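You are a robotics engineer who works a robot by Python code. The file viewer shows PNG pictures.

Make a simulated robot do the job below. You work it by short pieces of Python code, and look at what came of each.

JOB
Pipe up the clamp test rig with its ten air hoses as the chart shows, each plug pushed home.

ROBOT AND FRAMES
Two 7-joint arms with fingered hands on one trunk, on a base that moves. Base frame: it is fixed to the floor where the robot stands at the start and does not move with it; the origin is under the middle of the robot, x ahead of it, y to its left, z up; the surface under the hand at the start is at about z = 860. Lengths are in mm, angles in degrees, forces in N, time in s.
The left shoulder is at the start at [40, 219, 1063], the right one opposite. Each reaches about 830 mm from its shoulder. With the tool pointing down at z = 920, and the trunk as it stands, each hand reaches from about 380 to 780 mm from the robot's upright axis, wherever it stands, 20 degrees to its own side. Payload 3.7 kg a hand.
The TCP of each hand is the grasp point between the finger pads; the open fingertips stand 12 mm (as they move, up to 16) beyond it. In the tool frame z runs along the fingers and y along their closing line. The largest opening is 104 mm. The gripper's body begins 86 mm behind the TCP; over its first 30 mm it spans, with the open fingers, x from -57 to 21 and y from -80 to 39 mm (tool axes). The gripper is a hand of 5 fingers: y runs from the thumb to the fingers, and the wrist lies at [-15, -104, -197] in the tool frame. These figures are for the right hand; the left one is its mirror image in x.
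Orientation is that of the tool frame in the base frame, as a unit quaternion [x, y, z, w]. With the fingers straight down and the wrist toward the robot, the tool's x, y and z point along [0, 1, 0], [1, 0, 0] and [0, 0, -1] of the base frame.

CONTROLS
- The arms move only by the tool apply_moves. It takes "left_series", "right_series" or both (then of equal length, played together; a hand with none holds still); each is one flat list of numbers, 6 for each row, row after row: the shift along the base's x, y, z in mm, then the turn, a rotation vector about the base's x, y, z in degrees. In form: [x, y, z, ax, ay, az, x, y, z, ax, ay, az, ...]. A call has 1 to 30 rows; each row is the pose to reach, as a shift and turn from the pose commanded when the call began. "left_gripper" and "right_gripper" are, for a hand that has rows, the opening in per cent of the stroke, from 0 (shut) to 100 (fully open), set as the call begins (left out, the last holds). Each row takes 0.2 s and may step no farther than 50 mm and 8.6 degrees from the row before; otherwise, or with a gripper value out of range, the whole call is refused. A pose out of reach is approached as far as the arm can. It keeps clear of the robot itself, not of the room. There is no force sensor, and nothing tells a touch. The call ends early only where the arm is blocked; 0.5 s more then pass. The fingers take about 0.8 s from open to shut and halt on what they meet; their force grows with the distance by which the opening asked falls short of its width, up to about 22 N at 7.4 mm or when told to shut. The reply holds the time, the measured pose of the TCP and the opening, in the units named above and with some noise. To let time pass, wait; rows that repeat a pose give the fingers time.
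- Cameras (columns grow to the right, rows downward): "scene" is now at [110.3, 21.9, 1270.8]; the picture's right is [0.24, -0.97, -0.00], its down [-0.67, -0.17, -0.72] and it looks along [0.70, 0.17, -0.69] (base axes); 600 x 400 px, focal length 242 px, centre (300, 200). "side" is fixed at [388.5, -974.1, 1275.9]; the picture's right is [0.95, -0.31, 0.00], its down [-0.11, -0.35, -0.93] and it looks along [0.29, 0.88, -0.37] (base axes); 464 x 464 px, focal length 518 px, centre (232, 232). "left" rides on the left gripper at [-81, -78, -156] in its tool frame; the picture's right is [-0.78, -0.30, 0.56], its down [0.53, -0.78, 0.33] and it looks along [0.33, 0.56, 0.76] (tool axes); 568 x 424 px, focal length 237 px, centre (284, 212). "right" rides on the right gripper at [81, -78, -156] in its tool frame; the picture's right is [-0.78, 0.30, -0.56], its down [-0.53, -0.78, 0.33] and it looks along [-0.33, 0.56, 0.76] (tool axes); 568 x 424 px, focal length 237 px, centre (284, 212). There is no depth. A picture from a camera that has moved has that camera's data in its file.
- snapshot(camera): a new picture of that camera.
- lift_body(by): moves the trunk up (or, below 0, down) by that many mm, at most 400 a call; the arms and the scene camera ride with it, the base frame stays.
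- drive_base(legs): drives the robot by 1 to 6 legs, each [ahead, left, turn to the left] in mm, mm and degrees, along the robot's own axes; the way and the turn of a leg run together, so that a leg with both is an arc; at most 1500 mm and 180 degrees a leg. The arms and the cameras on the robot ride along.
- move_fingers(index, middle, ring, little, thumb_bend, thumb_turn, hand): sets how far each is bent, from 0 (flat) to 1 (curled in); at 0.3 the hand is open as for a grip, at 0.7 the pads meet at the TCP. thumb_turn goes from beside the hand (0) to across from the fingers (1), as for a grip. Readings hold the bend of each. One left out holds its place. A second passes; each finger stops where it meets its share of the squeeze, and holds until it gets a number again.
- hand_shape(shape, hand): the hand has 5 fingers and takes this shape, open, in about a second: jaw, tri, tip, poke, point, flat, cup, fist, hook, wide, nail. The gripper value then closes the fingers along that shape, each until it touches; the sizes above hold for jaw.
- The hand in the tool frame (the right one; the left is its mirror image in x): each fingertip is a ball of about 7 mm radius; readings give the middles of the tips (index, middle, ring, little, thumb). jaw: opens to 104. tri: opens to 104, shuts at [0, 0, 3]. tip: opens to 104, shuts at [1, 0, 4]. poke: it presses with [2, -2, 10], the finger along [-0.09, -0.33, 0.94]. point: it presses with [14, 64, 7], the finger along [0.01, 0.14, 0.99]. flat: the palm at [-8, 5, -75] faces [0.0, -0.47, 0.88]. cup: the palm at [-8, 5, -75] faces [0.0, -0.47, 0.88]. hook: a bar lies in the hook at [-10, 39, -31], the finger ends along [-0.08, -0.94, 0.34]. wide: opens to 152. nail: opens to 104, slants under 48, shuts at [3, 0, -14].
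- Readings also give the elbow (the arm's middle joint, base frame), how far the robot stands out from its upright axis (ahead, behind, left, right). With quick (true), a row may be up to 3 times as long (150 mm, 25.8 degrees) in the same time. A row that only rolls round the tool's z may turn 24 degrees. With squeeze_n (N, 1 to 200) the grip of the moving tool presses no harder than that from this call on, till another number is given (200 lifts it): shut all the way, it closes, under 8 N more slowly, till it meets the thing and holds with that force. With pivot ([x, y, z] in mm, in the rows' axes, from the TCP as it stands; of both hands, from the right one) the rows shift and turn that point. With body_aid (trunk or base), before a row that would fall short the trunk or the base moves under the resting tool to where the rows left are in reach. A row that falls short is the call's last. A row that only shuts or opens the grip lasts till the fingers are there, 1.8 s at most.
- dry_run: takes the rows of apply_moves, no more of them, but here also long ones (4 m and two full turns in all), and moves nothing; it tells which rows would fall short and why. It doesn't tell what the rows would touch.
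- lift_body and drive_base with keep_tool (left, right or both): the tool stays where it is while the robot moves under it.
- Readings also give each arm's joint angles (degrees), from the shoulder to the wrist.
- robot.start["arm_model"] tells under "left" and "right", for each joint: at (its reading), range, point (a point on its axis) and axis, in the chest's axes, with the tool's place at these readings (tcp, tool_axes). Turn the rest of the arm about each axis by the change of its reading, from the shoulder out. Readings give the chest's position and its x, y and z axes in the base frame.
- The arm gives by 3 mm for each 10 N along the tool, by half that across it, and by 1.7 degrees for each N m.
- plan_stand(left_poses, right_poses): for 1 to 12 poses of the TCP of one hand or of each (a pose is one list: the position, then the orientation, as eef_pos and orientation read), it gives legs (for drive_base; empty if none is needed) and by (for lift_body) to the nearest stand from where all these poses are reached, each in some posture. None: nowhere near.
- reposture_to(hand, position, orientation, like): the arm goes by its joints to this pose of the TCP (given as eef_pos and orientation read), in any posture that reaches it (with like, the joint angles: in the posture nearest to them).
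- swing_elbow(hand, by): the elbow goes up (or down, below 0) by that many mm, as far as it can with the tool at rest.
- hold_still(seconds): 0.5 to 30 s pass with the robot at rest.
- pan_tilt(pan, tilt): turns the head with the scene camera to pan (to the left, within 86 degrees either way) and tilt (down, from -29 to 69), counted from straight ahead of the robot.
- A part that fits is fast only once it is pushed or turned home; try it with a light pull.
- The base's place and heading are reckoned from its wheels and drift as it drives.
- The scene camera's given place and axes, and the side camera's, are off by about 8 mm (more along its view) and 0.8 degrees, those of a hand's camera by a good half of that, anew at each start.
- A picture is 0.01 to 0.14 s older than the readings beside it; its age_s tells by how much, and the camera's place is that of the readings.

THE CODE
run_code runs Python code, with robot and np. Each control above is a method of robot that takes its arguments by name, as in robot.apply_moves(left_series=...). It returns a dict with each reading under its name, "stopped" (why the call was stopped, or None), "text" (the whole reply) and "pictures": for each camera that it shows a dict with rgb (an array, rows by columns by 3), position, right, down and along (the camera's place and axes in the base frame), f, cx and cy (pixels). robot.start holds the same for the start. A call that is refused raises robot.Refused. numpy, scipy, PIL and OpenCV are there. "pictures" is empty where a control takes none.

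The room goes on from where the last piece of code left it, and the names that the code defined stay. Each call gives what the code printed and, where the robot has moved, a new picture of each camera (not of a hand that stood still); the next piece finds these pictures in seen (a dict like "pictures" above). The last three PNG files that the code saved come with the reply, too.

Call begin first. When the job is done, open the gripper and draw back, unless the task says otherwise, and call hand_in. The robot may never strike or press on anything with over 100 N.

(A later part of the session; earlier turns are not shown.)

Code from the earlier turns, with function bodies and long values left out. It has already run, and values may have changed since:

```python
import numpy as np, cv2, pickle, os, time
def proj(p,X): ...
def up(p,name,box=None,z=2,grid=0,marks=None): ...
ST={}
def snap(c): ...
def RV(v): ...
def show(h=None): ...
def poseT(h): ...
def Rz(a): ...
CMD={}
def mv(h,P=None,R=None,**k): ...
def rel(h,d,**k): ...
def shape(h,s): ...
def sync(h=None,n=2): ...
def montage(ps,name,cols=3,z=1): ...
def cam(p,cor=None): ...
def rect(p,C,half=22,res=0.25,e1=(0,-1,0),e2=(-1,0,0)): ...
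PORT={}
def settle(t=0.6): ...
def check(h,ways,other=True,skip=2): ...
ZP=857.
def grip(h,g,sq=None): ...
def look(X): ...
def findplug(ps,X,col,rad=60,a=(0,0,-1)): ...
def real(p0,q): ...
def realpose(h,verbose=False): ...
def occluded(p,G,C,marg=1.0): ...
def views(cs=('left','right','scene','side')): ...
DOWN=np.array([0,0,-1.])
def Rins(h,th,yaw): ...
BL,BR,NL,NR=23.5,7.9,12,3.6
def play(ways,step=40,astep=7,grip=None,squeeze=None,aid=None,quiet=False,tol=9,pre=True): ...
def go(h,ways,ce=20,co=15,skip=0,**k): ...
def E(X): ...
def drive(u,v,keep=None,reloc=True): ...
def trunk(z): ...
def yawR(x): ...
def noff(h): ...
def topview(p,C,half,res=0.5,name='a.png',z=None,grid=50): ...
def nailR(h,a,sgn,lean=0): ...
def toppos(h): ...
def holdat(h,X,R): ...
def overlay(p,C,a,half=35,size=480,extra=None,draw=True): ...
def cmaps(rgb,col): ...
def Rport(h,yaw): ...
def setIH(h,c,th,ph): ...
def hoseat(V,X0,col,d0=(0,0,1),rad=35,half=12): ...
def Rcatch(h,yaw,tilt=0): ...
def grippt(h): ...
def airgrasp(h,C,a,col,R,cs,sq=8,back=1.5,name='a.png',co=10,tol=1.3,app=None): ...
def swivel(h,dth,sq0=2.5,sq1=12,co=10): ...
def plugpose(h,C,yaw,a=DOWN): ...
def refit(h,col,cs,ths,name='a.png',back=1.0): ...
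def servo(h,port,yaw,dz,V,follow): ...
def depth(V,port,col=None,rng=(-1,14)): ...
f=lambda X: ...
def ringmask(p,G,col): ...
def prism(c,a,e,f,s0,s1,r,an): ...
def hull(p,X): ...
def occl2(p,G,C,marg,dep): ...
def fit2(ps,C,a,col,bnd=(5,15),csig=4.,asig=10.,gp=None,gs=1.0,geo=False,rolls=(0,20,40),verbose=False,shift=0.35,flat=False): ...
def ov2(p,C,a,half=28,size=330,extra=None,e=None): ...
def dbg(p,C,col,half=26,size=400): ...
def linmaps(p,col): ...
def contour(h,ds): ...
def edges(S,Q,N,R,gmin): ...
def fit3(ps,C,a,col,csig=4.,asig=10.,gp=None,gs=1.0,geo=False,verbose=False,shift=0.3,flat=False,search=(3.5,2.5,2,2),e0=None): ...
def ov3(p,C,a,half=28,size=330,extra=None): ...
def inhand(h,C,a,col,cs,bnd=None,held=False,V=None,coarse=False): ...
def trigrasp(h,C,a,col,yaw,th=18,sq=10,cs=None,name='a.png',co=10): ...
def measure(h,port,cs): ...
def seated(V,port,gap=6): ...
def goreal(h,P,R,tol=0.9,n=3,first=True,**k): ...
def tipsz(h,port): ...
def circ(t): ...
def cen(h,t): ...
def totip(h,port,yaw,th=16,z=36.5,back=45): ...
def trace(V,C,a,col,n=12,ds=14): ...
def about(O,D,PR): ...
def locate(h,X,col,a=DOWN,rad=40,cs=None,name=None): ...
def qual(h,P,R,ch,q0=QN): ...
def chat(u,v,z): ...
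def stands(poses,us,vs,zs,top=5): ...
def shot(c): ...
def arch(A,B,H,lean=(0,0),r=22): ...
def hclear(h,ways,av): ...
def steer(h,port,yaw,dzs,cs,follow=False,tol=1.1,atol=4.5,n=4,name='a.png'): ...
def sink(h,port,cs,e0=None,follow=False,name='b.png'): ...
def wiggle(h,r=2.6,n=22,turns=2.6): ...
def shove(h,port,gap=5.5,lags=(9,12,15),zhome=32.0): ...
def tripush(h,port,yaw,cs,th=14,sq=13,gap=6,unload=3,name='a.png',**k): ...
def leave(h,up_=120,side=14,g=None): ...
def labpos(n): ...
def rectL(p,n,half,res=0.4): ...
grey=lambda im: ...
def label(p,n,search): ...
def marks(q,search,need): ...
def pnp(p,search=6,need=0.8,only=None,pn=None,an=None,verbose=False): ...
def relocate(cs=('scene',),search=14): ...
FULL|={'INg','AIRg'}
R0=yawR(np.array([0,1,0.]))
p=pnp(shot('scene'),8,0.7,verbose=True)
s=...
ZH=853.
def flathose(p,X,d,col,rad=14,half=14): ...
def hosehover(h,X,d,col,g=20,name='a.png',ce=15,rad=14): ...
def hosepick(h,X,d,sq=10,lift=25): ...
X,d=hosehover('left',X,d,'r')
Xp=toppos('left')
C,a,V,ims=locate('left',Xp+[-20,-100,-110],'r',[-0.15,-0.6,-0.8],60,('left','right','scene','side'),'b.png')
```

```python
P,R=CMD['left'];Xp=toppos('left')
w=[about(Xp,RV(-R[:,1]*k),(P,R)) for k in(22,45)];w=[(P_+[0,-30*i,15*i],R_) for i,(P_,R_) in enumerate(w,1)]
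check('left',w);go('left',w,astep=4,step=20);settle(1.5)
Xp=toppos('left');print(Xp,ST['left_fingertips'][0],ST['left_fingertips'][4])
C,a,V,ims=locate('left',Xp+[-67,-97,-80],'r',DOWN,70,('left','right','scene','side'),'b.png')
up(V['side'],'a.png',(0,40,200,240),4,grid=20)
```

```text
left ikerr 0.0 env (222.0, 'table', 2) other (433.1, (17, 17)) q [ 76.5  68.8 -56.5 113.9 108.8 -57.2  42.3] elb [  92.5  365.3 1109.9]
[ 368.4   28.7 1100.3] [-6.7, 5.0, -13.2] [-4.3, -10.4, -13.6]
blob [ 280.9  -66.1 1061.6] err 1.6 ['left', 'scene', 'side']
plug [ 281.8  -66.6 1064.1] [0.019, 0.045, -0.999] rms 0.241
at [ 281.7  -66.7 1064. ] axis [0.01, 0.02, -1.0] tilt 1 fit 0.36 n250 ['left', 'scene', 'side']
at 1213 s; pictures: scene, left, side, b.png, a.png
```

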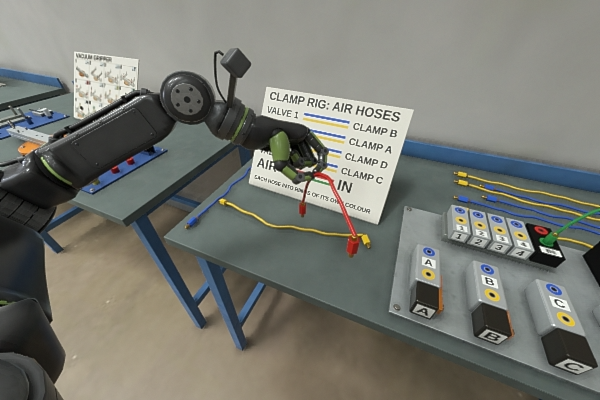

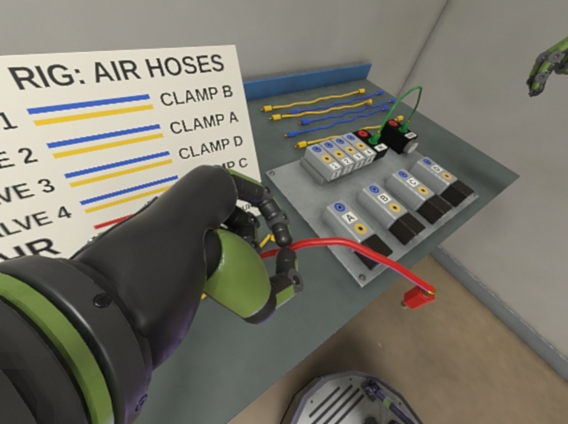

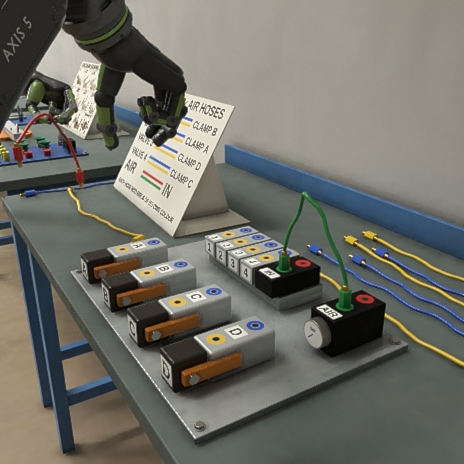

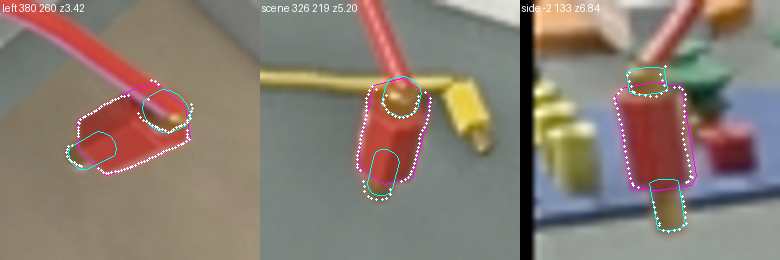

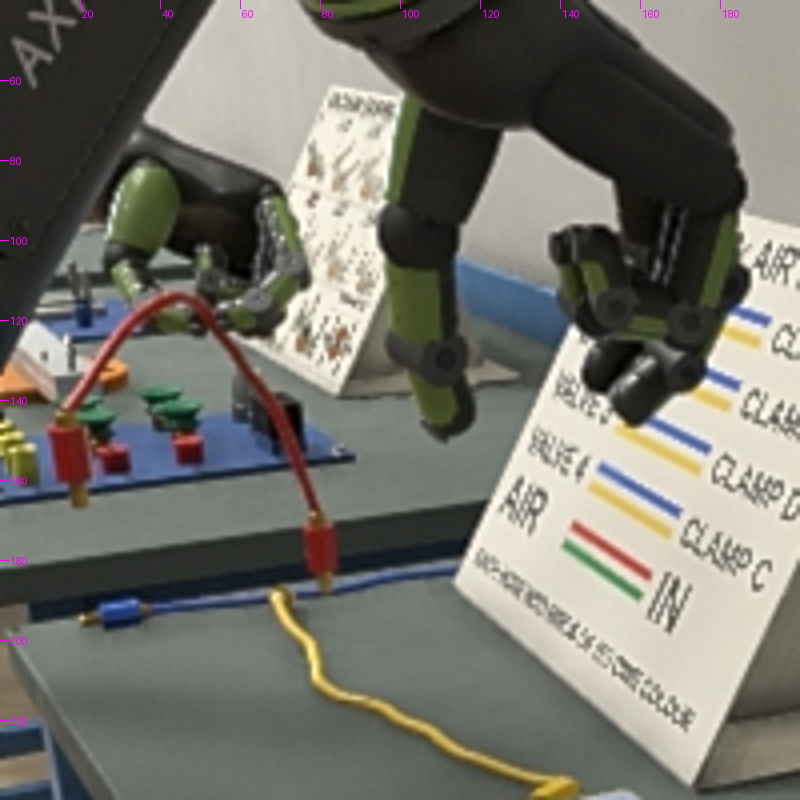

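```python
P,R=CMD['left'];Xp=toppos('left')
w=about(Xp,RV(R[:,1]*28),(P,R));w=(w[0]+[90,-130,100],w[1])
go('left',[w],astep=4,step=20)
Rh=CMD['left'][1]
stands([('left',*holdat('left',E([704,-484,1013]),Rh)),('left',E([629,-446,960]),Rins('left',14,-35)),('right',E([629,-584,960]),Rins('right',14,20)),('right',E([629,-570,1030]),Rins('right',50,10))],(40,80,120),(-420,-480,-540),(1130,1200),4)
show()
```

```text
(46, 80, -540, 1130, [48, 51, 47, 46])
(43, 80, -540, 1200, [49, 56, 49, 43])
(40, 80, -480, 1200, [40, 53, 47, 43])
(39, 80, -480, 1130, [39, 51, 46, 47])
left T [ 461.1 -100.3 1185.8] z [-0.07, -0.28, -0.96] y [0.97, -0.25, 0.0] open 0.0 q [107.9, 27.1, -68.5, 84.1, 87.6, -83.8, 49.8] elb [ 241.3  209.2 1221.5]
right T [ 367.2 -447.3 1150.4] z [-0.06, 0.31, -0.95] y [0.98, 0.18, 0.0] open 42.2 q [90.3, 73.3, -46.8, 105.5, 100.1, -91.0, 33.3] elb [  98.  -661.1 1135.6]
at 1216 s; pictures: scene, left, side
```

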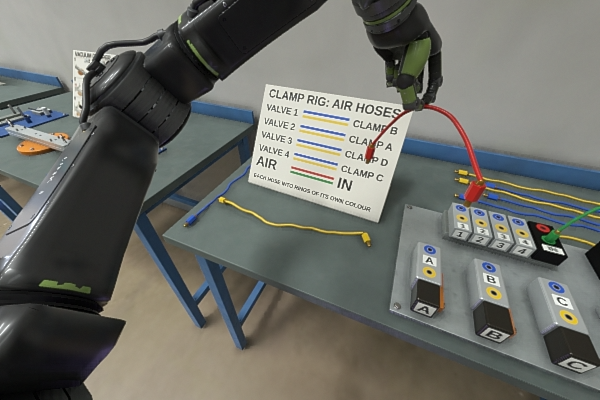

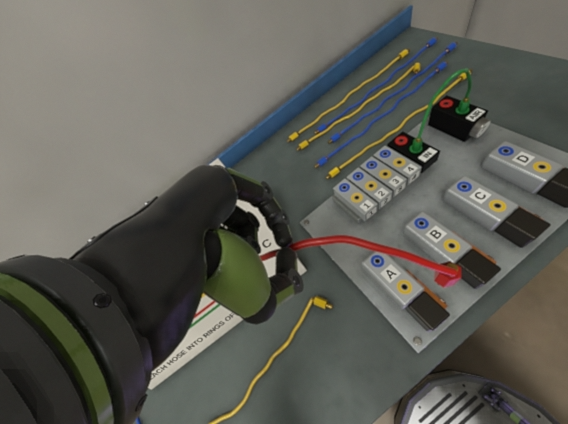

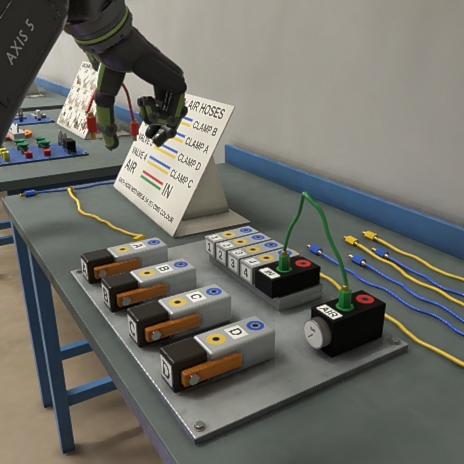

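```python
trunk(1185);drive(80,-520);settle(2)
Xp=toppos('left');print(Xp)
C,a,V,ims=locate('left',Xp+[-72,-100,-72],'r',DOWN,60,('left','right','scene','side'))
C2,a2,V,ims2=locate('left',Xp+[65,80,-105],'r',DOWN,60,('left','right','scene','side'))
montage(ims+ims2,'a.png',4);print(C-Xp,C2-Xp)
```

```text
rig at [3.06, 18.15, 0.0, 1.45] marks 25 rms 0.04 base [  78.1 -513.3    0. ]
[ 606.3 -458.7 1263.2]
blob [ 533.4 -557.4 1188.8] err 2.0 ['left', 'right', 'scene', 'side']
plug [ 533.2 -557.7 1190.6] [0.002, -0.017, -1.0] rms 0.158
at [ 532.8 -558.  1190.9] axis [0.0, -0.01, -1.0] tilt 1 fit 0.42 n491 ['left', 'right', 'scene', 'side']
blob [ 653.3 -402.1 1152.1] err 15.9 ['right', 'scene', 'side']
plug [ 660.5 -397.7 1144.4] [-0.025, -0.039, -0.999] rms 0.284
at [ 661.  -397.1 1143.7] axis [-0.0, -0.0, -1.0] tilt 0 fit 0.30 n220 ['right', 'scene', 'side']
[-73.5 -99.3 -72.3] [  54.6   61.6 -119.5]
at 1232 s; pictures: scene, right, left, side, a.png
```

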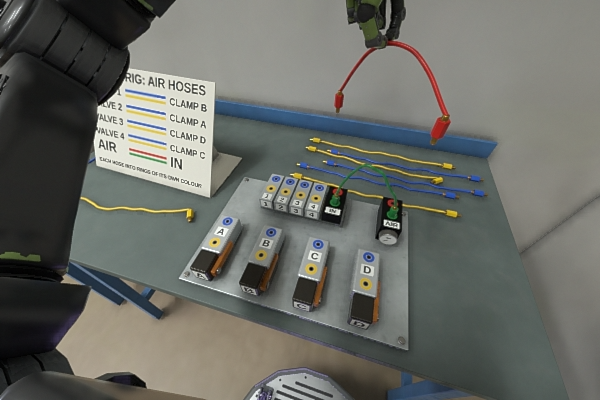

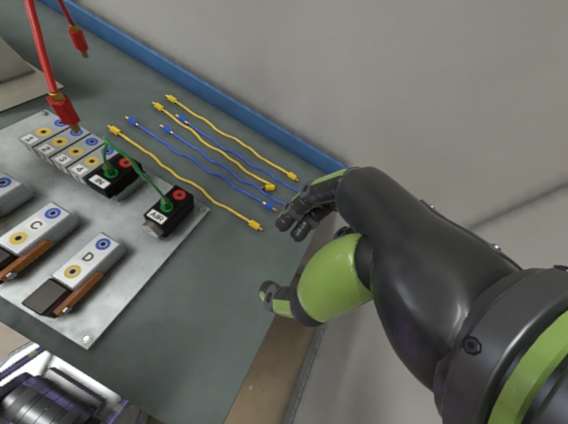

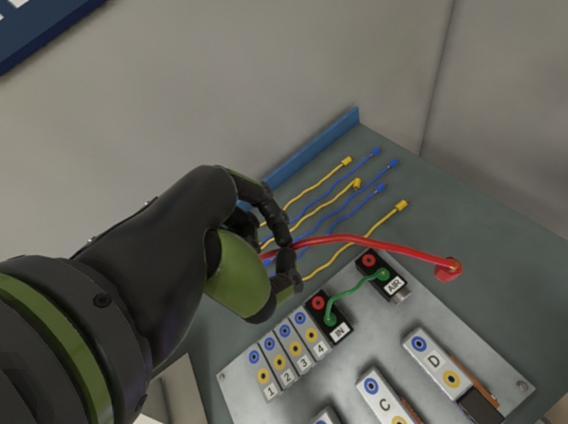

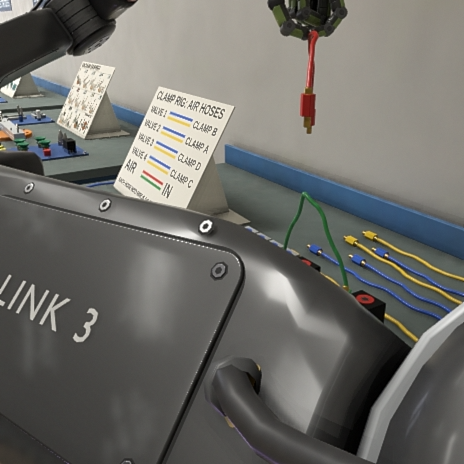

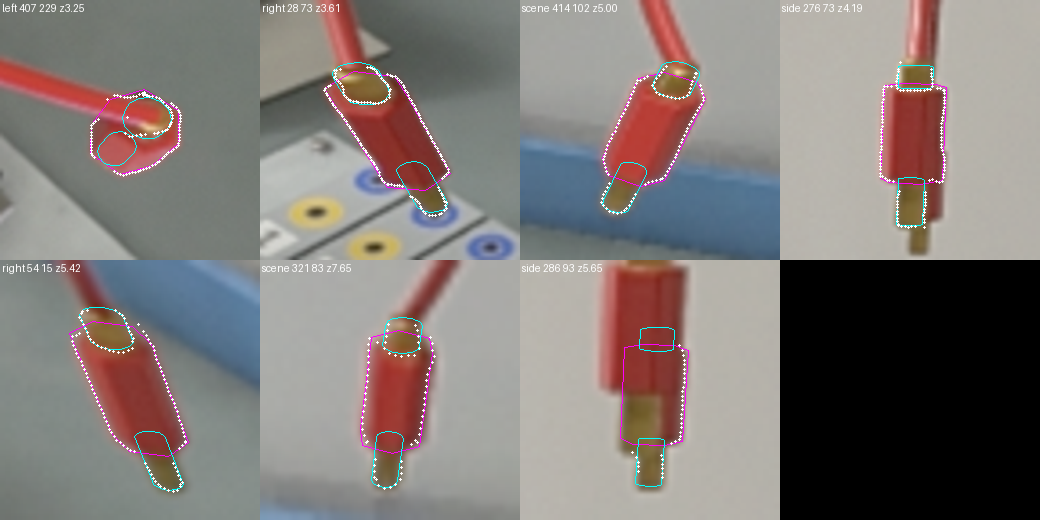

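```python
s='''
def hang(X,col,cs,coarse=False):
    V=views(cs);C=np.asarray(X,float)
    if coarse:
        ps=[p for p in V.values() if not occluded(p,proj(p,C)[None],C,2)[0] and 0<proj(p,C)[0]<2*p['cx'] and 0<proj(p,C)[1]<2*p['cy']]
        import io,contextlib
        with contextlib.redirect_stdout(io.StringIO()): r=findplug(ps,C,col,coarse,DOWN)
        if r is not None and np.linalg.norm(r[0]-C)<coarse*1.2: C=r[0]
        else: print('coarse failed')
    C,a=fit3(list(V.values()),C,DOWN,col,asig=2.,csig=5)
    return C,a,V
def dropin(h,port,cs,C,dzs=(10,3),tol=0.9,press=4,name='a.png',coarse=22,n=4):
    """h holds the hose; the plug hangs at about C"""
    col=port[-1];TL=BL/2+NL;log=[];C,a,V=hang(C,col,cs,coarse)
    for dz in dzs:
        for it in range(n):
            e=C+a*TL-PORT[port]-[0,0,dz];log.append('%s t%.0f f%.2f'%(e+[0,0,dz],np.degrees(np.arccos(-a[2])),LAST['cost']))
            if np.linalg.norm(e[:2])<(tol if dz==dzs[-1] else 2.5) and abs(e[2])<(1.5 if dz==dzs[-1] else 3): break
            if it==n-1 and dz==dzs[-1]: print('not settled');break
            d=-e*(1 if np.linalg.norm(e)>3 else 0.75);rel(h,d,step=5);settle(1.5);C,a,V=hang(C+d,col,cs)
    ims=[ov3(p,C,a,28,240,[PORT[port]]) for p in V.values()];e=C+a*TL-PORT[port]
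    if np.linalg.norm(e[:2])<1.6:
        rel(h,[-e[0]*.5,-e[1]*.5,-(e[2]+2.5+press)],step=2);settle(1.0)
        V=views(cs);C,a=fit3(list(V.values()),PORT[port]+[0,0,TL-2.5],DOWN,col,asig=8.,csig=4,search=(4,3,2,2))
        e=C+a*TL-PORT[port];log.append('IN %s t%.0f f%.2f'%(e,np.degrees(np.arccos(-a[2])),LAST['cost']))
        ims+=[ov3(p,C,a,28,240,[PORT[port]]) for p in V.values()]
    print(' | '.join(log))
    if name: montage(ims,name,len(V))
    return C,a,e
'''
open('lib49.py','w').write(s);exec(s)
Cn=PORT['AIRr']+[0,0,24+22];d=Cn-C;P,R=CMD['left']
go('left',[(P+[d[0]+15,d[1],-60],R),(P+d,R)],step=25,ce=15)
Rp=Rins('right',14,20)
go('right',[(PORT['AIRr']+[0,-150,130],Rp),(PORT['AIRr']+[0,0,50]+Rp@[-70,0,0]+[0,0,15],Rp)],ce=15,grip=26);settle(1.5)
cs=('right','left','scene')
C,a,e=dropin('left','AIRr',cs,Cn)
```

```text
[-2.9  2.8 21.7] t1 f0.59 | [ 1.3 -2.1 11.4] t1 f0.40 | [ 0.7 -0.6 10.5] t1 f0.42 | [ 0.7 -0.6 10.5] t1 f0.42 | [-0.8  0.3  3.6] t1 f0.45 | IN [ 4.3  0.5 -5.9] t8 f0.71
at 1252 s; pictures: scene, right, left, side, a.png
```

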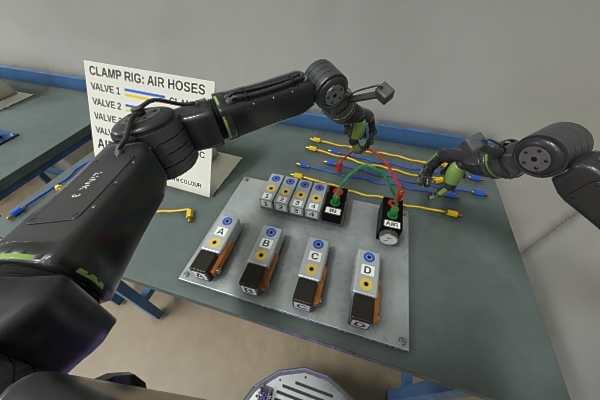

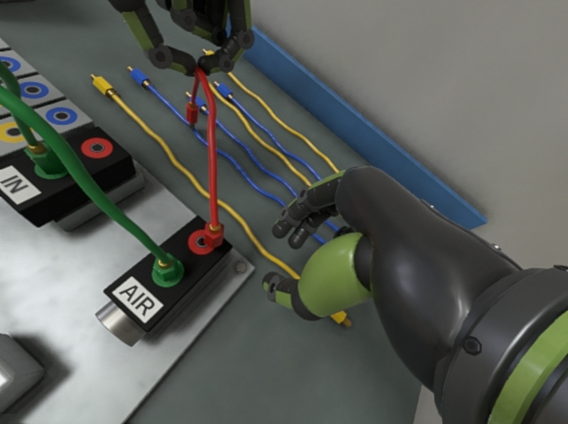

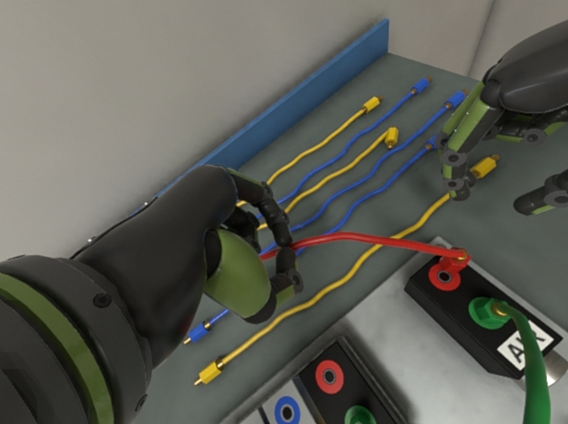

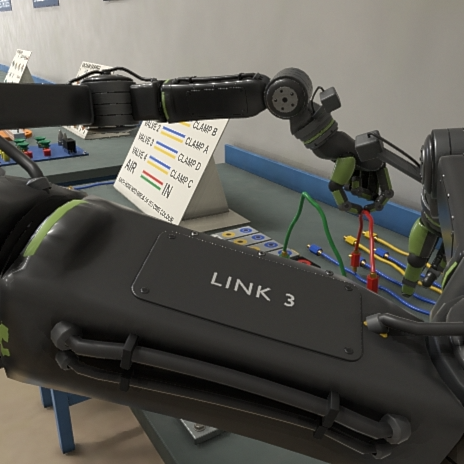

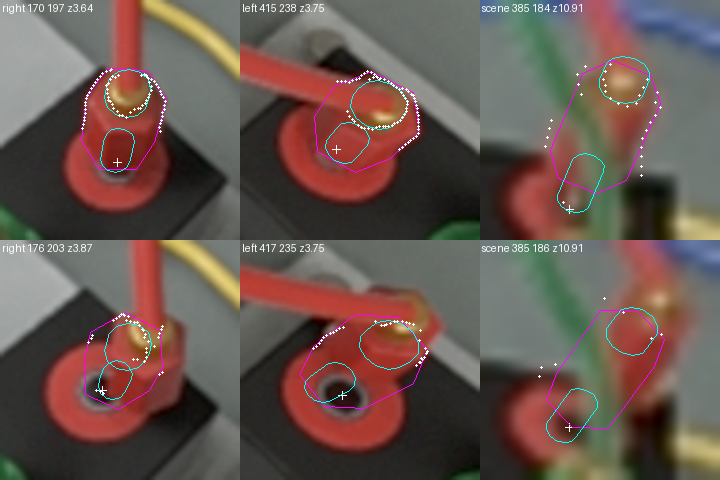

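```python
def colpix(p,X,col,r=14):
    p=cam(p);uv=proj(p,X);x0,y0=int(uv[0])-r,int(uv[1])-r;B,Y=cmaps(p['rgb'][y0:y0+2*r,x0:x0+2*r],col)
    ys,xs=np.mgrid[:2*r,:2*r];return np.array([(Y*xs).sum(),(Y*ys).sum()])/(Y.sum()+1e-9)+[x0+.5,y0+.5]
rel('left',[0,0,14],step=5);Xc=PORT['AIRr']+[0,0,46];out=[]
for k in range(9):
    p=snap('right');q=snap('left');out.append((ST['time'] if 'time' in ST else k,colpix(p,Xc,'r'),colpix(q,Xc,'r')));settle(0.5)
for o in out: print(o)
C,a,V=hang(PORT['AIRr']+[0,0,32],'r',cs,20);print(C+a*23.75-PORT['AIRr'],a)
montage([ov3(p,C,a,28,240,[PORT['AIRr']]) for p in V.values()],'a.png',3);print([k for k in ST])
```

```text
(0, array([211.2, 222.1]), array([454.4, 264.7]))
(1, array([206.6, 222.5]), array([454.4, 266.1]))
(2, array([205.4, 222.4]), array([454.3, 268.2]))
(3, array([205.3, 222.4]), array([454.6, 268. ]))
(4, array([205.9, 222.5]), array([454.5, 266.5]))
(5, array([205.8, 222.4]), array([455., 267.]))
(6, array([205.8, 222.4]), array([454.8, 266.8]))
(7, array([205.8, 222.4]), array([454.7, 266.8]))
(8, array([205.8, 222.5]), array([454.8, 266.7]))
[-1.  -0.2  9.3] [-0. -0. -1.]
['stopped', 'text', 'clock', 'left_eef_pos', 'left_orientation', 'left_opening', 'left_shape', 'left_bend', 'left_fingertips', 'left_joint angles', 'left_elbow', 'right_eef_pos', 'right_orientation', 'right_opening', 'right_shape', 'right_bend', 'right_fingertips', 'right_joint angles', 'right_elbow', 'trunk travel left (down, up)', 'robot x, y, heading', 'stands out', 'chest position', 'chest axes', 'head pan, tilt', "left joints allow a turn about the tool's z of", "right joints allow a turn about the tool's z of", 'right hand out of reach, approached as far as the arm can']
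at 1259 s; pictures: scene, left, side, a.png
```

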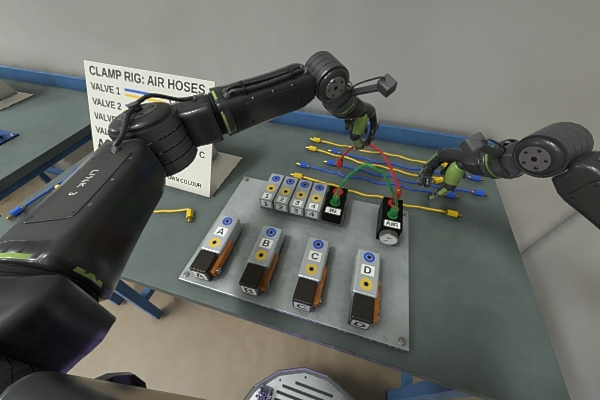

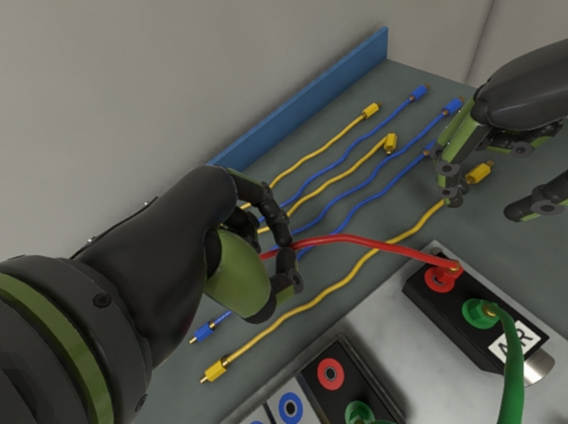

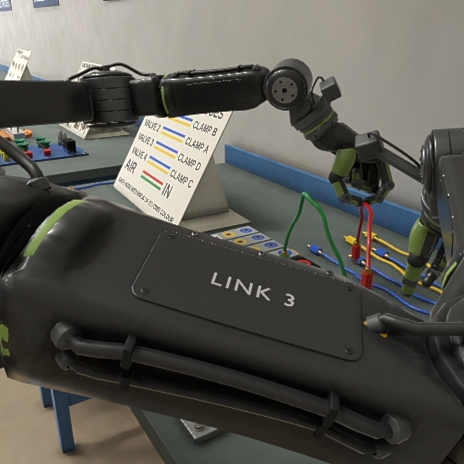

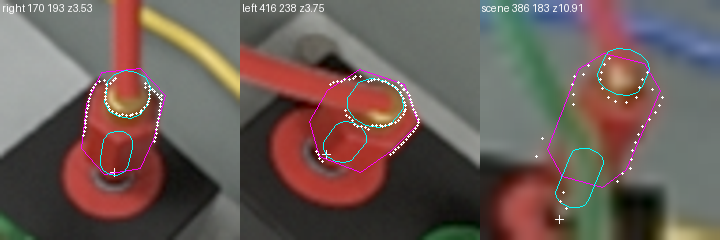

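```python
def drop2(h,port,cs,C,a,tries=3,name='a.png'):
    col=port[-1];TL=BL/2+NL;ims=[]
    for k in range(tries):
        for it in range(4):
            e=C+a*TL-PORT[port];print('  at',e,end='')
            if np.linalg.norm(e[:2])<1.1 and 0.8<e[2]<3.5: break
            d=-(e-[0,0,2.2])*(1 if np.linalg.norm(e)>4 else 0.8);rel(h,d,step=1.5);settle(2);C,a,V=hang(C+d,col,cs)
        rel(h,[-e[0]*.5,-e[1]*.5,-(e[2]+4)],step=0.7);settle(1.0)
        C,a,V=hang(PORT[port]+[0,0,TL-1.5],col,cs,15);e=C+a*TL-PORT[port];print('\n  down',e,'tilt %.0f'%np.degrees(np.arccos(-a[2])),'fit %.2f'%LAST['cost'])
        ims+=[ov3(p,C,a,28,240,[PORT[port]]) for p in V.values()]
        if np.linalg.norm(e[:2])<2 and e[2]<-1: break
        if k<tries-1: rel(h,[0,0,9],step=2);settle(2.5);C,a,V=hang(PORT[port]+[0,0,TL+4],col,cs,15)
    montage(ims,name,len(V));return C,a,e
C,a,e=drop2('left','AIRr',cs,C,a,2)
```

```text
at [-1.  -0.2  9.3]  at [-2.1  2.5  2. ]  at [ 0.1 -0.3  1.1]
  down [ 1.1 -4.1  2.8] tilt 1 fit 0.45
  at [ 1.4 -1.6  5. ]  at [-0.7  2.  -1.9]  at [-1.3  0.1  6.2]  at [ 2.9 -3.   2.2]
  down [-3.9  0.6  2.8] tilt 1 fit 0.43
at 1290 s; pictures: scene, left, side, a.png
```

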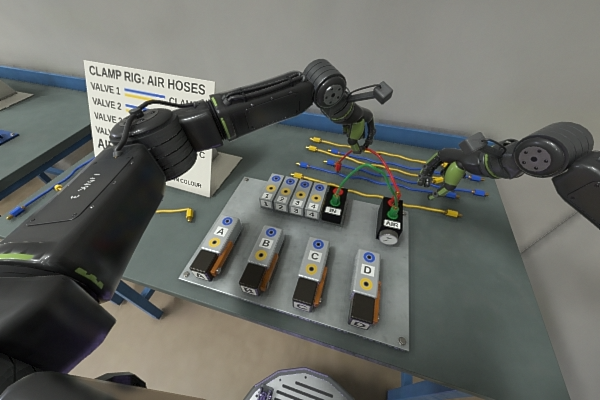

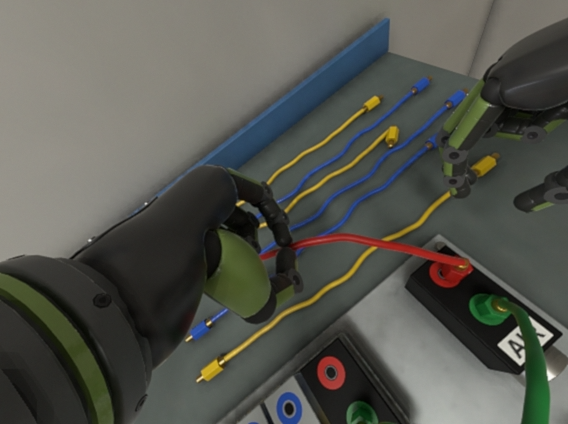

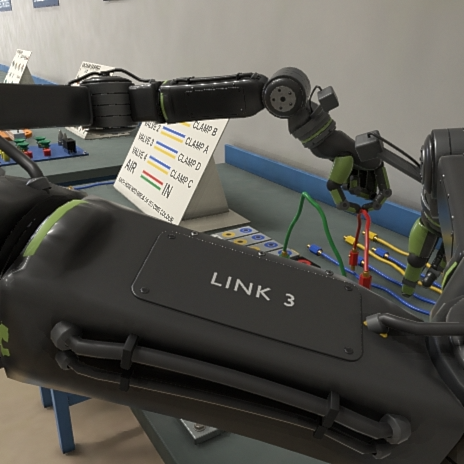

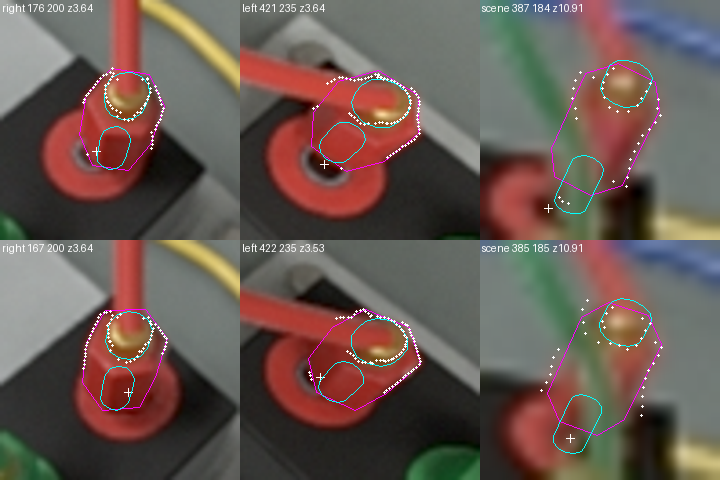

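```python
rel('left',[0,0,16],step=4);Cn=PORT['AIRr']+[0,0,38]
go('left',[about(Cn,Rz(20),CMD['left'])],astep=3,step=10,ce=15);settle(2)
C,a,V=hang(Cn,'r',cs,22);print(C-PORT['AIRr'],toppos('left')-C)
grip('right',32)
C,a=trigrasp('right',C,DOWN,'r',25,th=18,cs=cs,name='c.png')
```

```text
[-2.7  3.1 34.5] [ 37.1 118.7  71.3]
right c [-0.2 -2.9  5.8] th 16.1 ph -2.0 open 32.8 tips y [ 23.5  24.3 -23.8] rings [12, 9, 25] fit 0.48 n178 sd [0.8 0.5]
right c [-0.4 -1.3  6.7] th 12.5 ph -2.3 open 6.2 tips y [  9.8   8.  -12.9] rings [12, 9, 25] fit 0.39 n112 sd [1.8 0.7]
at 1303 s; pictures: scene, right, left, side, c.png
```

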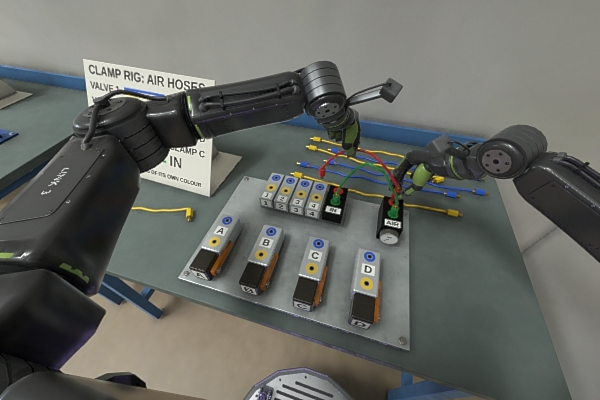

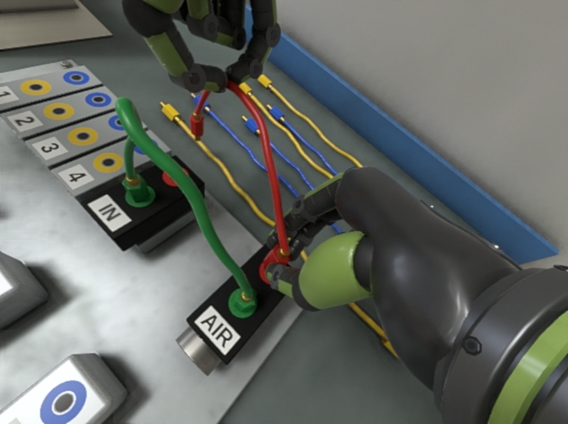

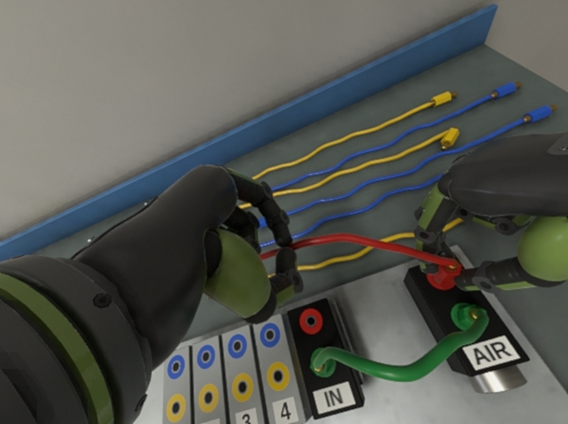

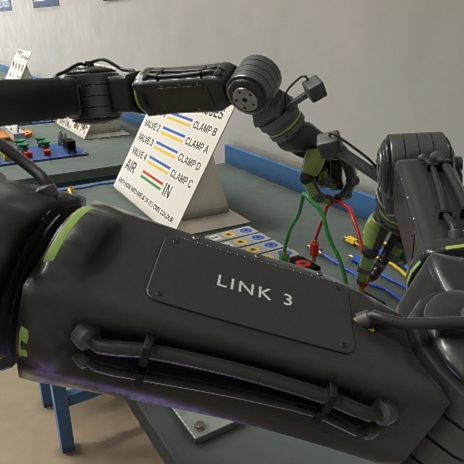

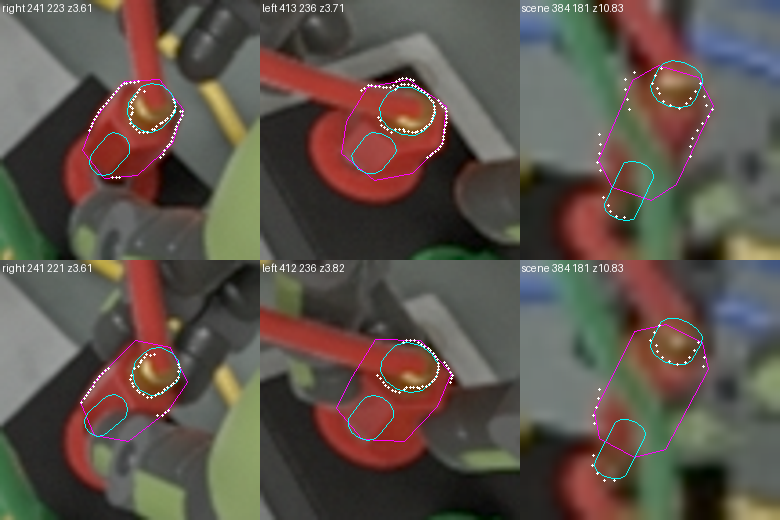

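```python
P,R=CMD['left'];Xp=toppos('left')
w=about(Xp,RV(-R[:,1]*35),(P,R));w=(w[0]+[0,-4,-8],w[1]);check('left',[w],skip=0)
go('left',[w],astep=4,ce=15);settle(1)
setIH('right',[-0.3,-1.3,6.3],15,-2)
e,V=steer('right','AIRr',25,[9,3],cs)
```

```text
left ikerr 0.0 env (77.7, 'valves', 1) other (76.1, (1, 3)) q [ 69.4  39.1 -72.4  93.5  60.8 -35.7  80. ] elb [ 356.9  -94.6 1093.4]
tip-port [-4.9  6.4 10.2] tilt 7.4 c [ 0.6 -1.9  6.5] th 12 ph -4 fit 0.33 n124 lag [ 2.3  1.2 -0.8] [12, 5, 25]
tip-port [-0.6  0.2  8.2] tilt 1.3 c [ 1.4 -0.3  8.1] th 11 ph -5 fit 0.30 n110 lag [ 1.3 -0.1 -0.6] [10, 4, 25]
tip-port [0.1 0.6 2.8] tilt 2.1 c [ 2.6 -1.5  6.2] th 10 ph -3 fit 0.30 n110 lag [ 1.6 -0.9 -1.8] [10, 5, 25]
=> e [0.3 0.2 2.4] tilt 1.3
at 1312 s; pictures: scene, right, left, side, a.png
```

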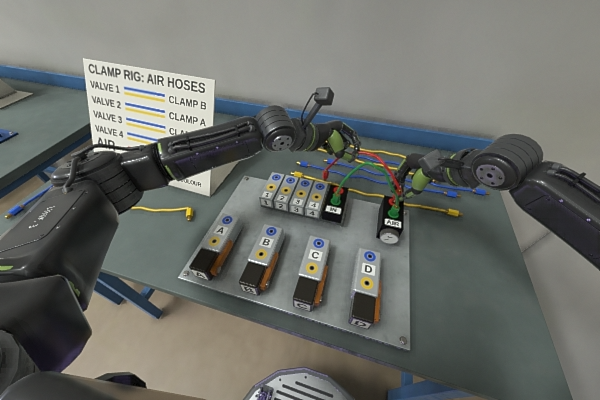

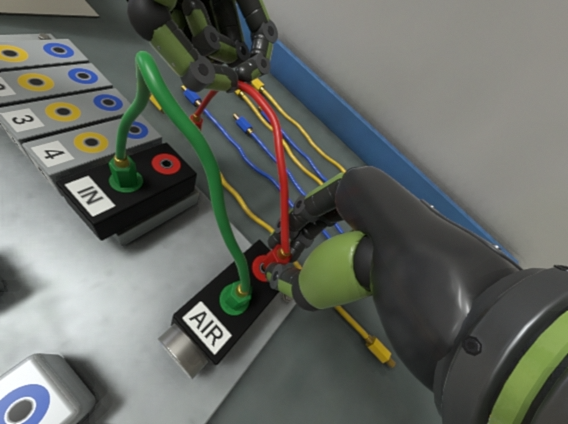

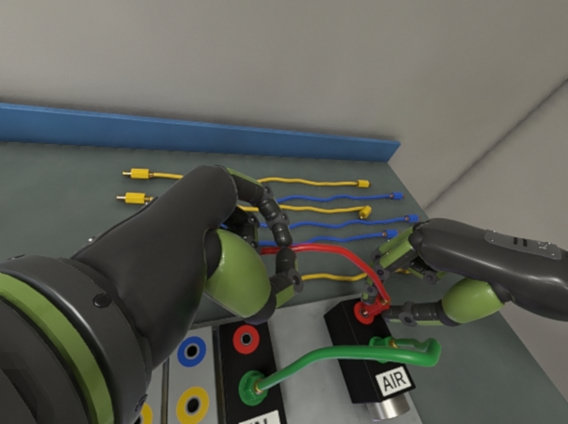

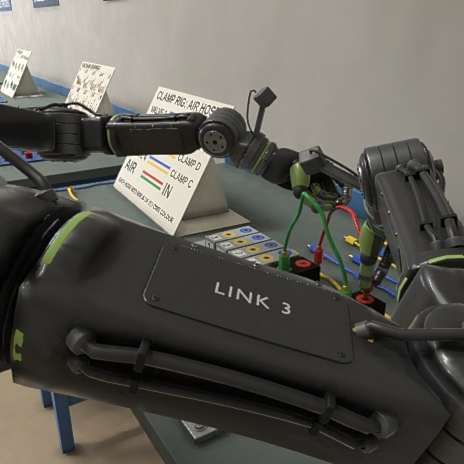

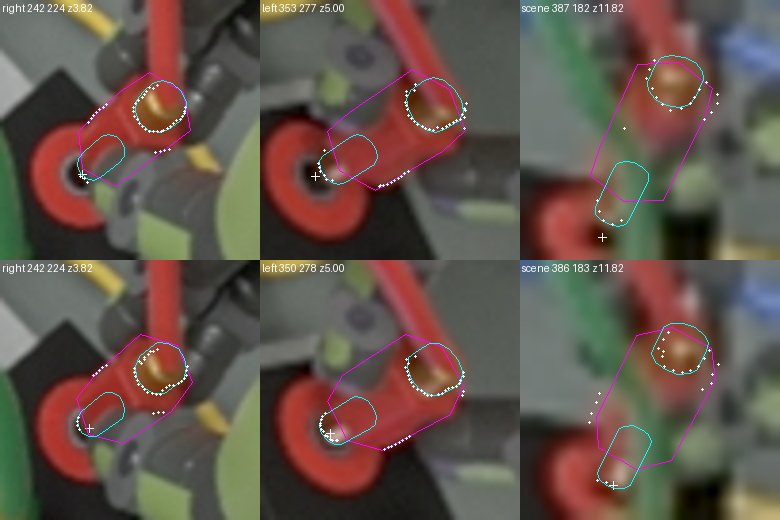

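```python
e=sink('right','AIRr',cs,e)
```

```text
[-1.4  2.1 -0.9] lag 1.6 | [-1.2  2.  -1.3] lag 4.2
tip-port [-0.9 -0.6 -1.3] tilt 1.7 c [-0.1 -1.4  6.1] th 11 ph -5 fit 0.44 n80 lag [0.  1.3 2.5] [10, 4, 25]
at 1315 s; pictures: scene, right, side, b.png
```

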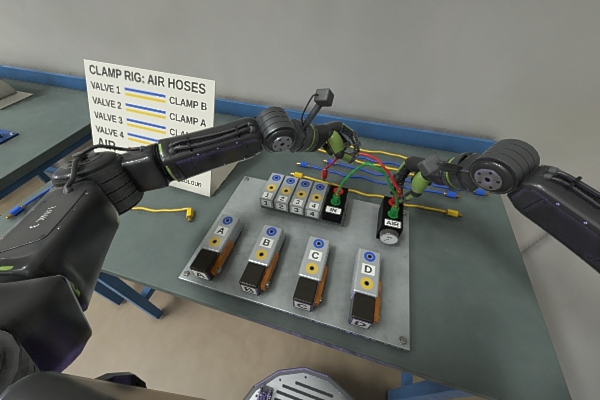

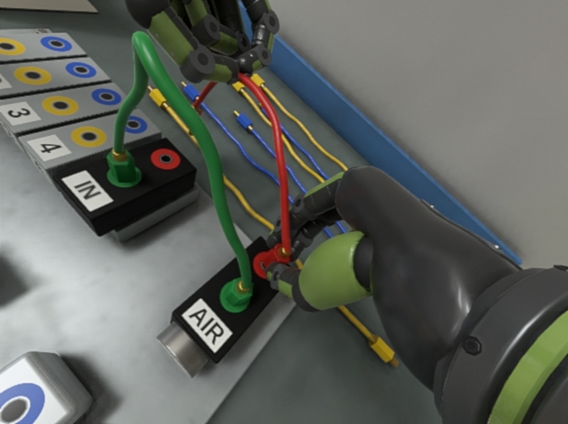

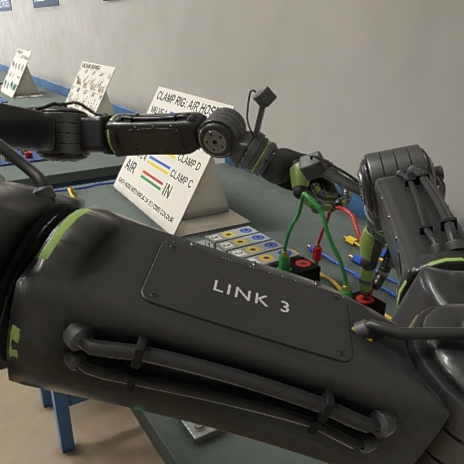

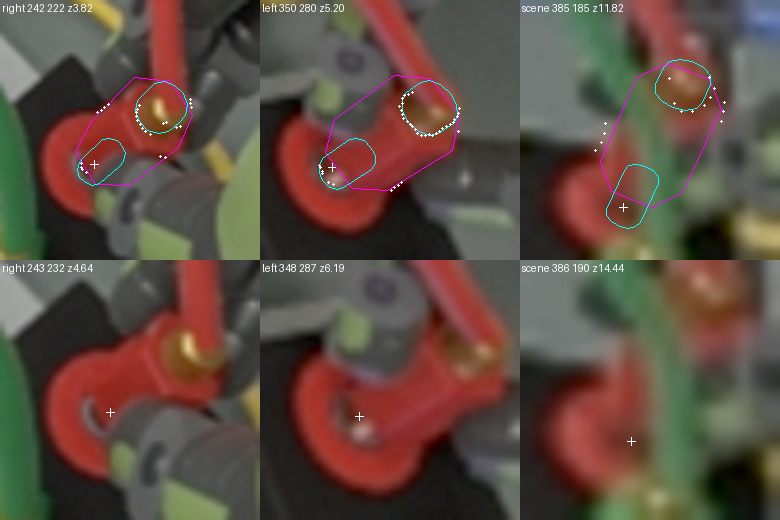

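```python
s='''
def sink(h,port,cs,e0,name='b.png',rounds=3):
    """from just above the bore down into it"""
    P0,R,_=realpose(h);z0=e0[2];tot=0;P=P0;log=[];lag=0;e=e0
    for k in range(rounds):
        d=z0+4 if k==0 else max(0.5,min(3.5,5-lag))
        c=np.clip(e[:2],-2,2)*0.6
        play({h:[(CMD[h][0]-[c[0],c[1],d],CMD[h][1])]},step=2,pre=False,tol=15);tot+=d
        wiggle(h,(1.8,2.2,2.8)[min(k,2)],16,2.2)
        P,R,_=realpose(h);e=e0+P-P0;lag=e[2]-(z0-tot);log.append('%s lag %.1f'%(e,lag))
        if e[2]<-4.5: break
    print(' | '.join(log))
    e,tl,V,im=measure(h,port,cs)
    if name: montage(im+[overlay(p,PORT[port]+[0,0,12],None,24,260,[PORT[port]]) for p in V.values()],name,len(V))
    return e
'''
open('lib50.py','w').write(s);exec(s)
rel('right',[0.8,0,4],step=3);settle(0.5)
e,tl,V,im=measure('right','AIRr',cs)
e=sink('right','AIRr',cs,e)
```

```text
tip-port [-0.1 -0.2  0.4] tilt 5.6 c [ 0.9 -0.2  5.5] th 7 ph -6 fit 0.47 n108 lag [ 1.  -0.3 -0.8] [10, 5, 25]
[ 0.6  0.7 -2.2] lag 1.8 | [ 1.8 -0.7 -4.5] lag 2.7 | [ 0.7 -0.2 -5.9] lag 3.5
tip-port [-0.6  1.7 -6.2] tilt 5.7 c [ 3.  -0.7  6.2] th 7 ph -6 fit 0.26 n74 lag [2.5 0.3 2.9] [10, 4, 25]
at 1332 s; pictures: scene, right, side, b.png
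```

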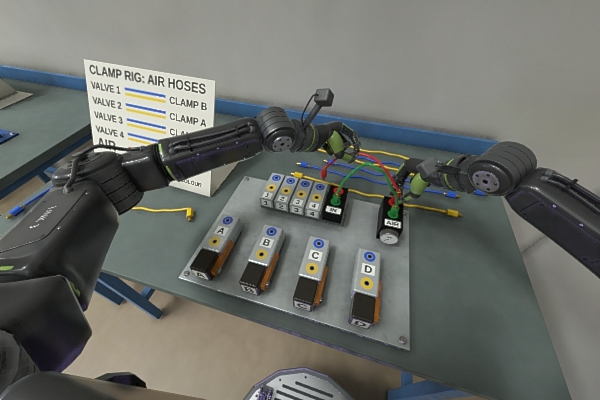

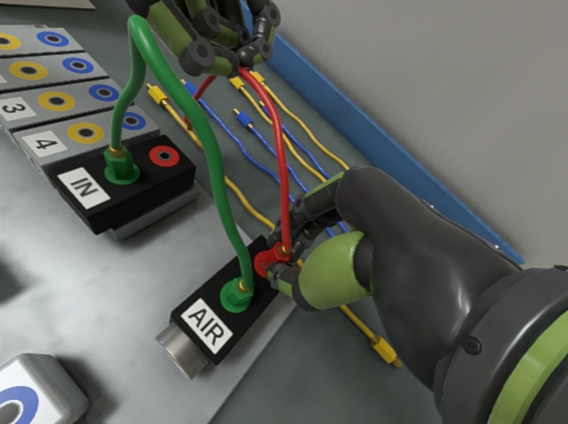

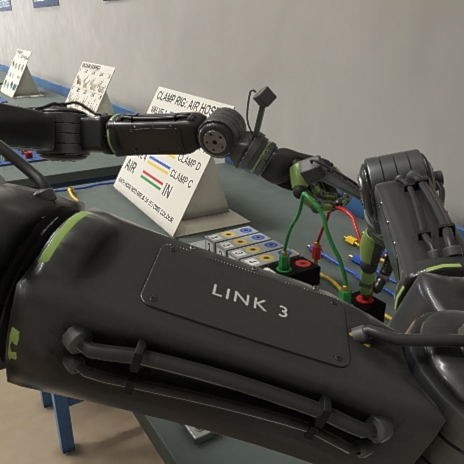

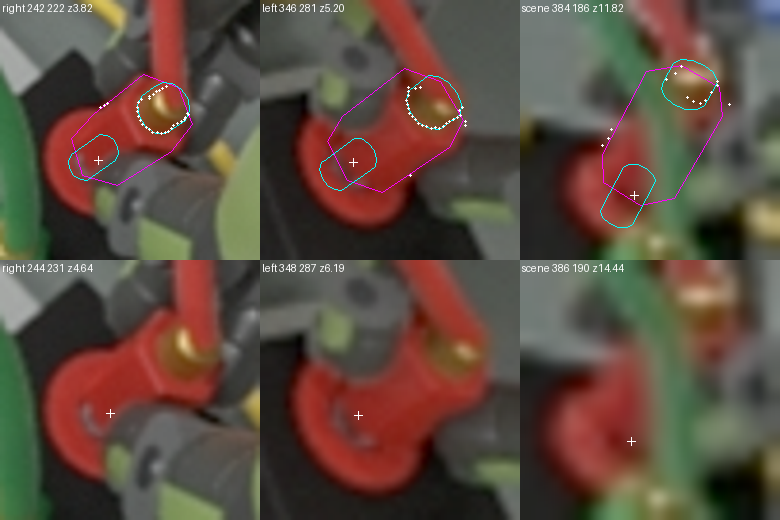

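```python
g=tripush('right','AIRr',25,cs,th=14,gap=6)
```

```text
c [1.2 1. ] z38.8 | push lag6 z38.4 r11.3 c[ 2.9 -0.3] | push lag10 z38.4 r12.0 c[-1.2  0.2] | wig lag8 z36.2 r12.1 c[-0.8  1.1] | push lag8 z31.4 r11.6 c[ 1.2 -2.3] | push lag13 z31.5 r11.8 c[0.9 0.3] | wig lag14 z32.7 r11.9 c[2.1 0.9] | push lag15 z31.7 r11.9 c[1.3 1. ] | wig lag15 z31.5 r11.5 c[0.9 0.9]
AIRr gap 1.7 lean [-1.8  0.3] fit 0.59 n103 sd 0.53
at 1369 s; pictures: scene, right, side, a.png
```

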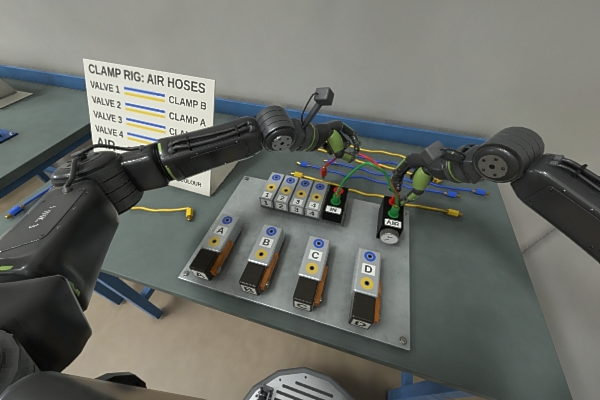

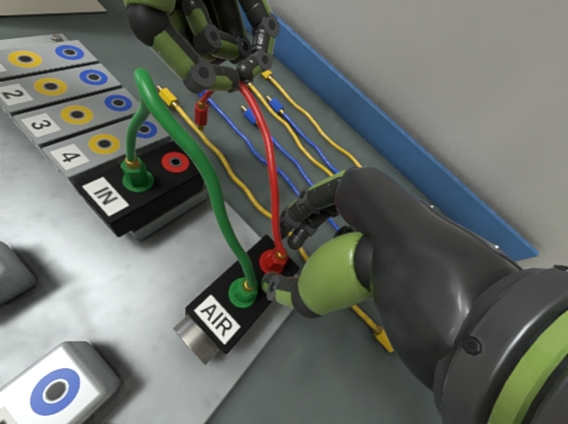

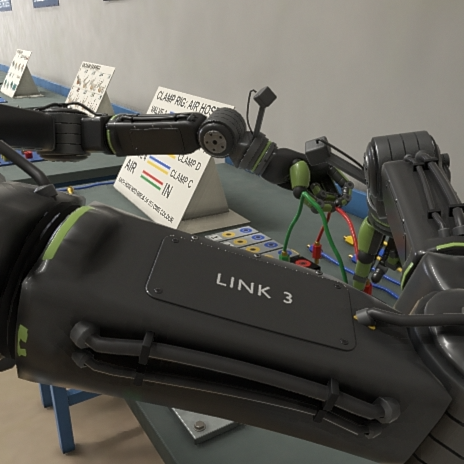

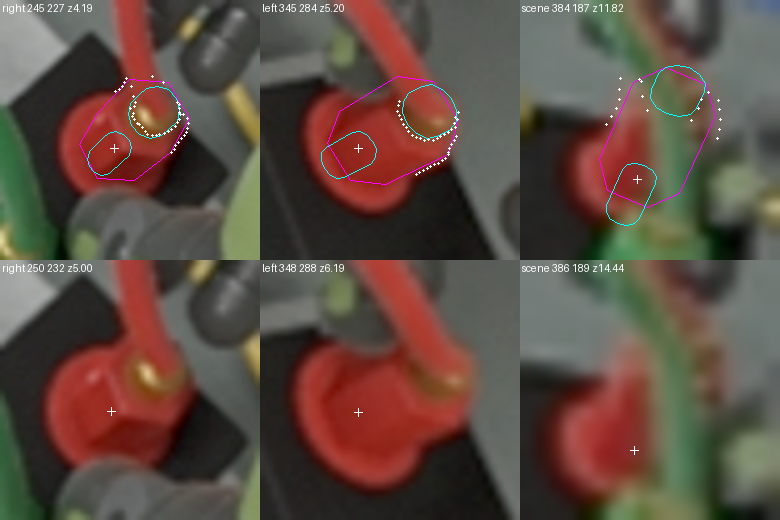

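```python
FULL.add('AIRr')
P,R=CMD['right']
play({'right':[(P+R@[-25,0,0]+[0,0,12],R),(P+[25,-90,100],Rins('right',25,-10))]},step=18)
shape('right','nail');grip('right',28);settle(0.5)
V=views(('right','left','scene'));Xp=toppos('left');A=PORT['AIRr']+[0,0,30];print(Xp-A)
X,d,ims=hoseat(V,A+(Xp-A)*0.58+[0,-8,12],'r',Xp-A,20,10);print(np.linalg.norm(X-A),np.linalg.norm(X-Xp))
montage(ims,'a.png',3)
yaw=np.degrees(np.arctan2(-d[0],d[1]));Rg=Rins('right',22,yaw);print(yaw)
w=[holdat('right',X-Rg[:,2]*45,Rg),holdat('right',X+Rg[:,2]*2,Rg)];check('right',w,skip=0)
```

```text
[ 35.2 116.1  67.2]
hose [ 664.1 -506.8 1000.5] [0.42, 0.88, 0.21] score 0.75 ['right', 'left', 'scene']
81.39356917758947 61.59106996540932
-25.210017965586875
right ikerr 0.0 env (66.8, 'air', 0) other (12.7, (17, 17)) q [ 73.9  20.1 -72.   95.2  35.9 -88.1 101.6] elb [ 432.8 -806.3 1099.6]
at 1377 s; pictures: scene, right, side, a.png
```

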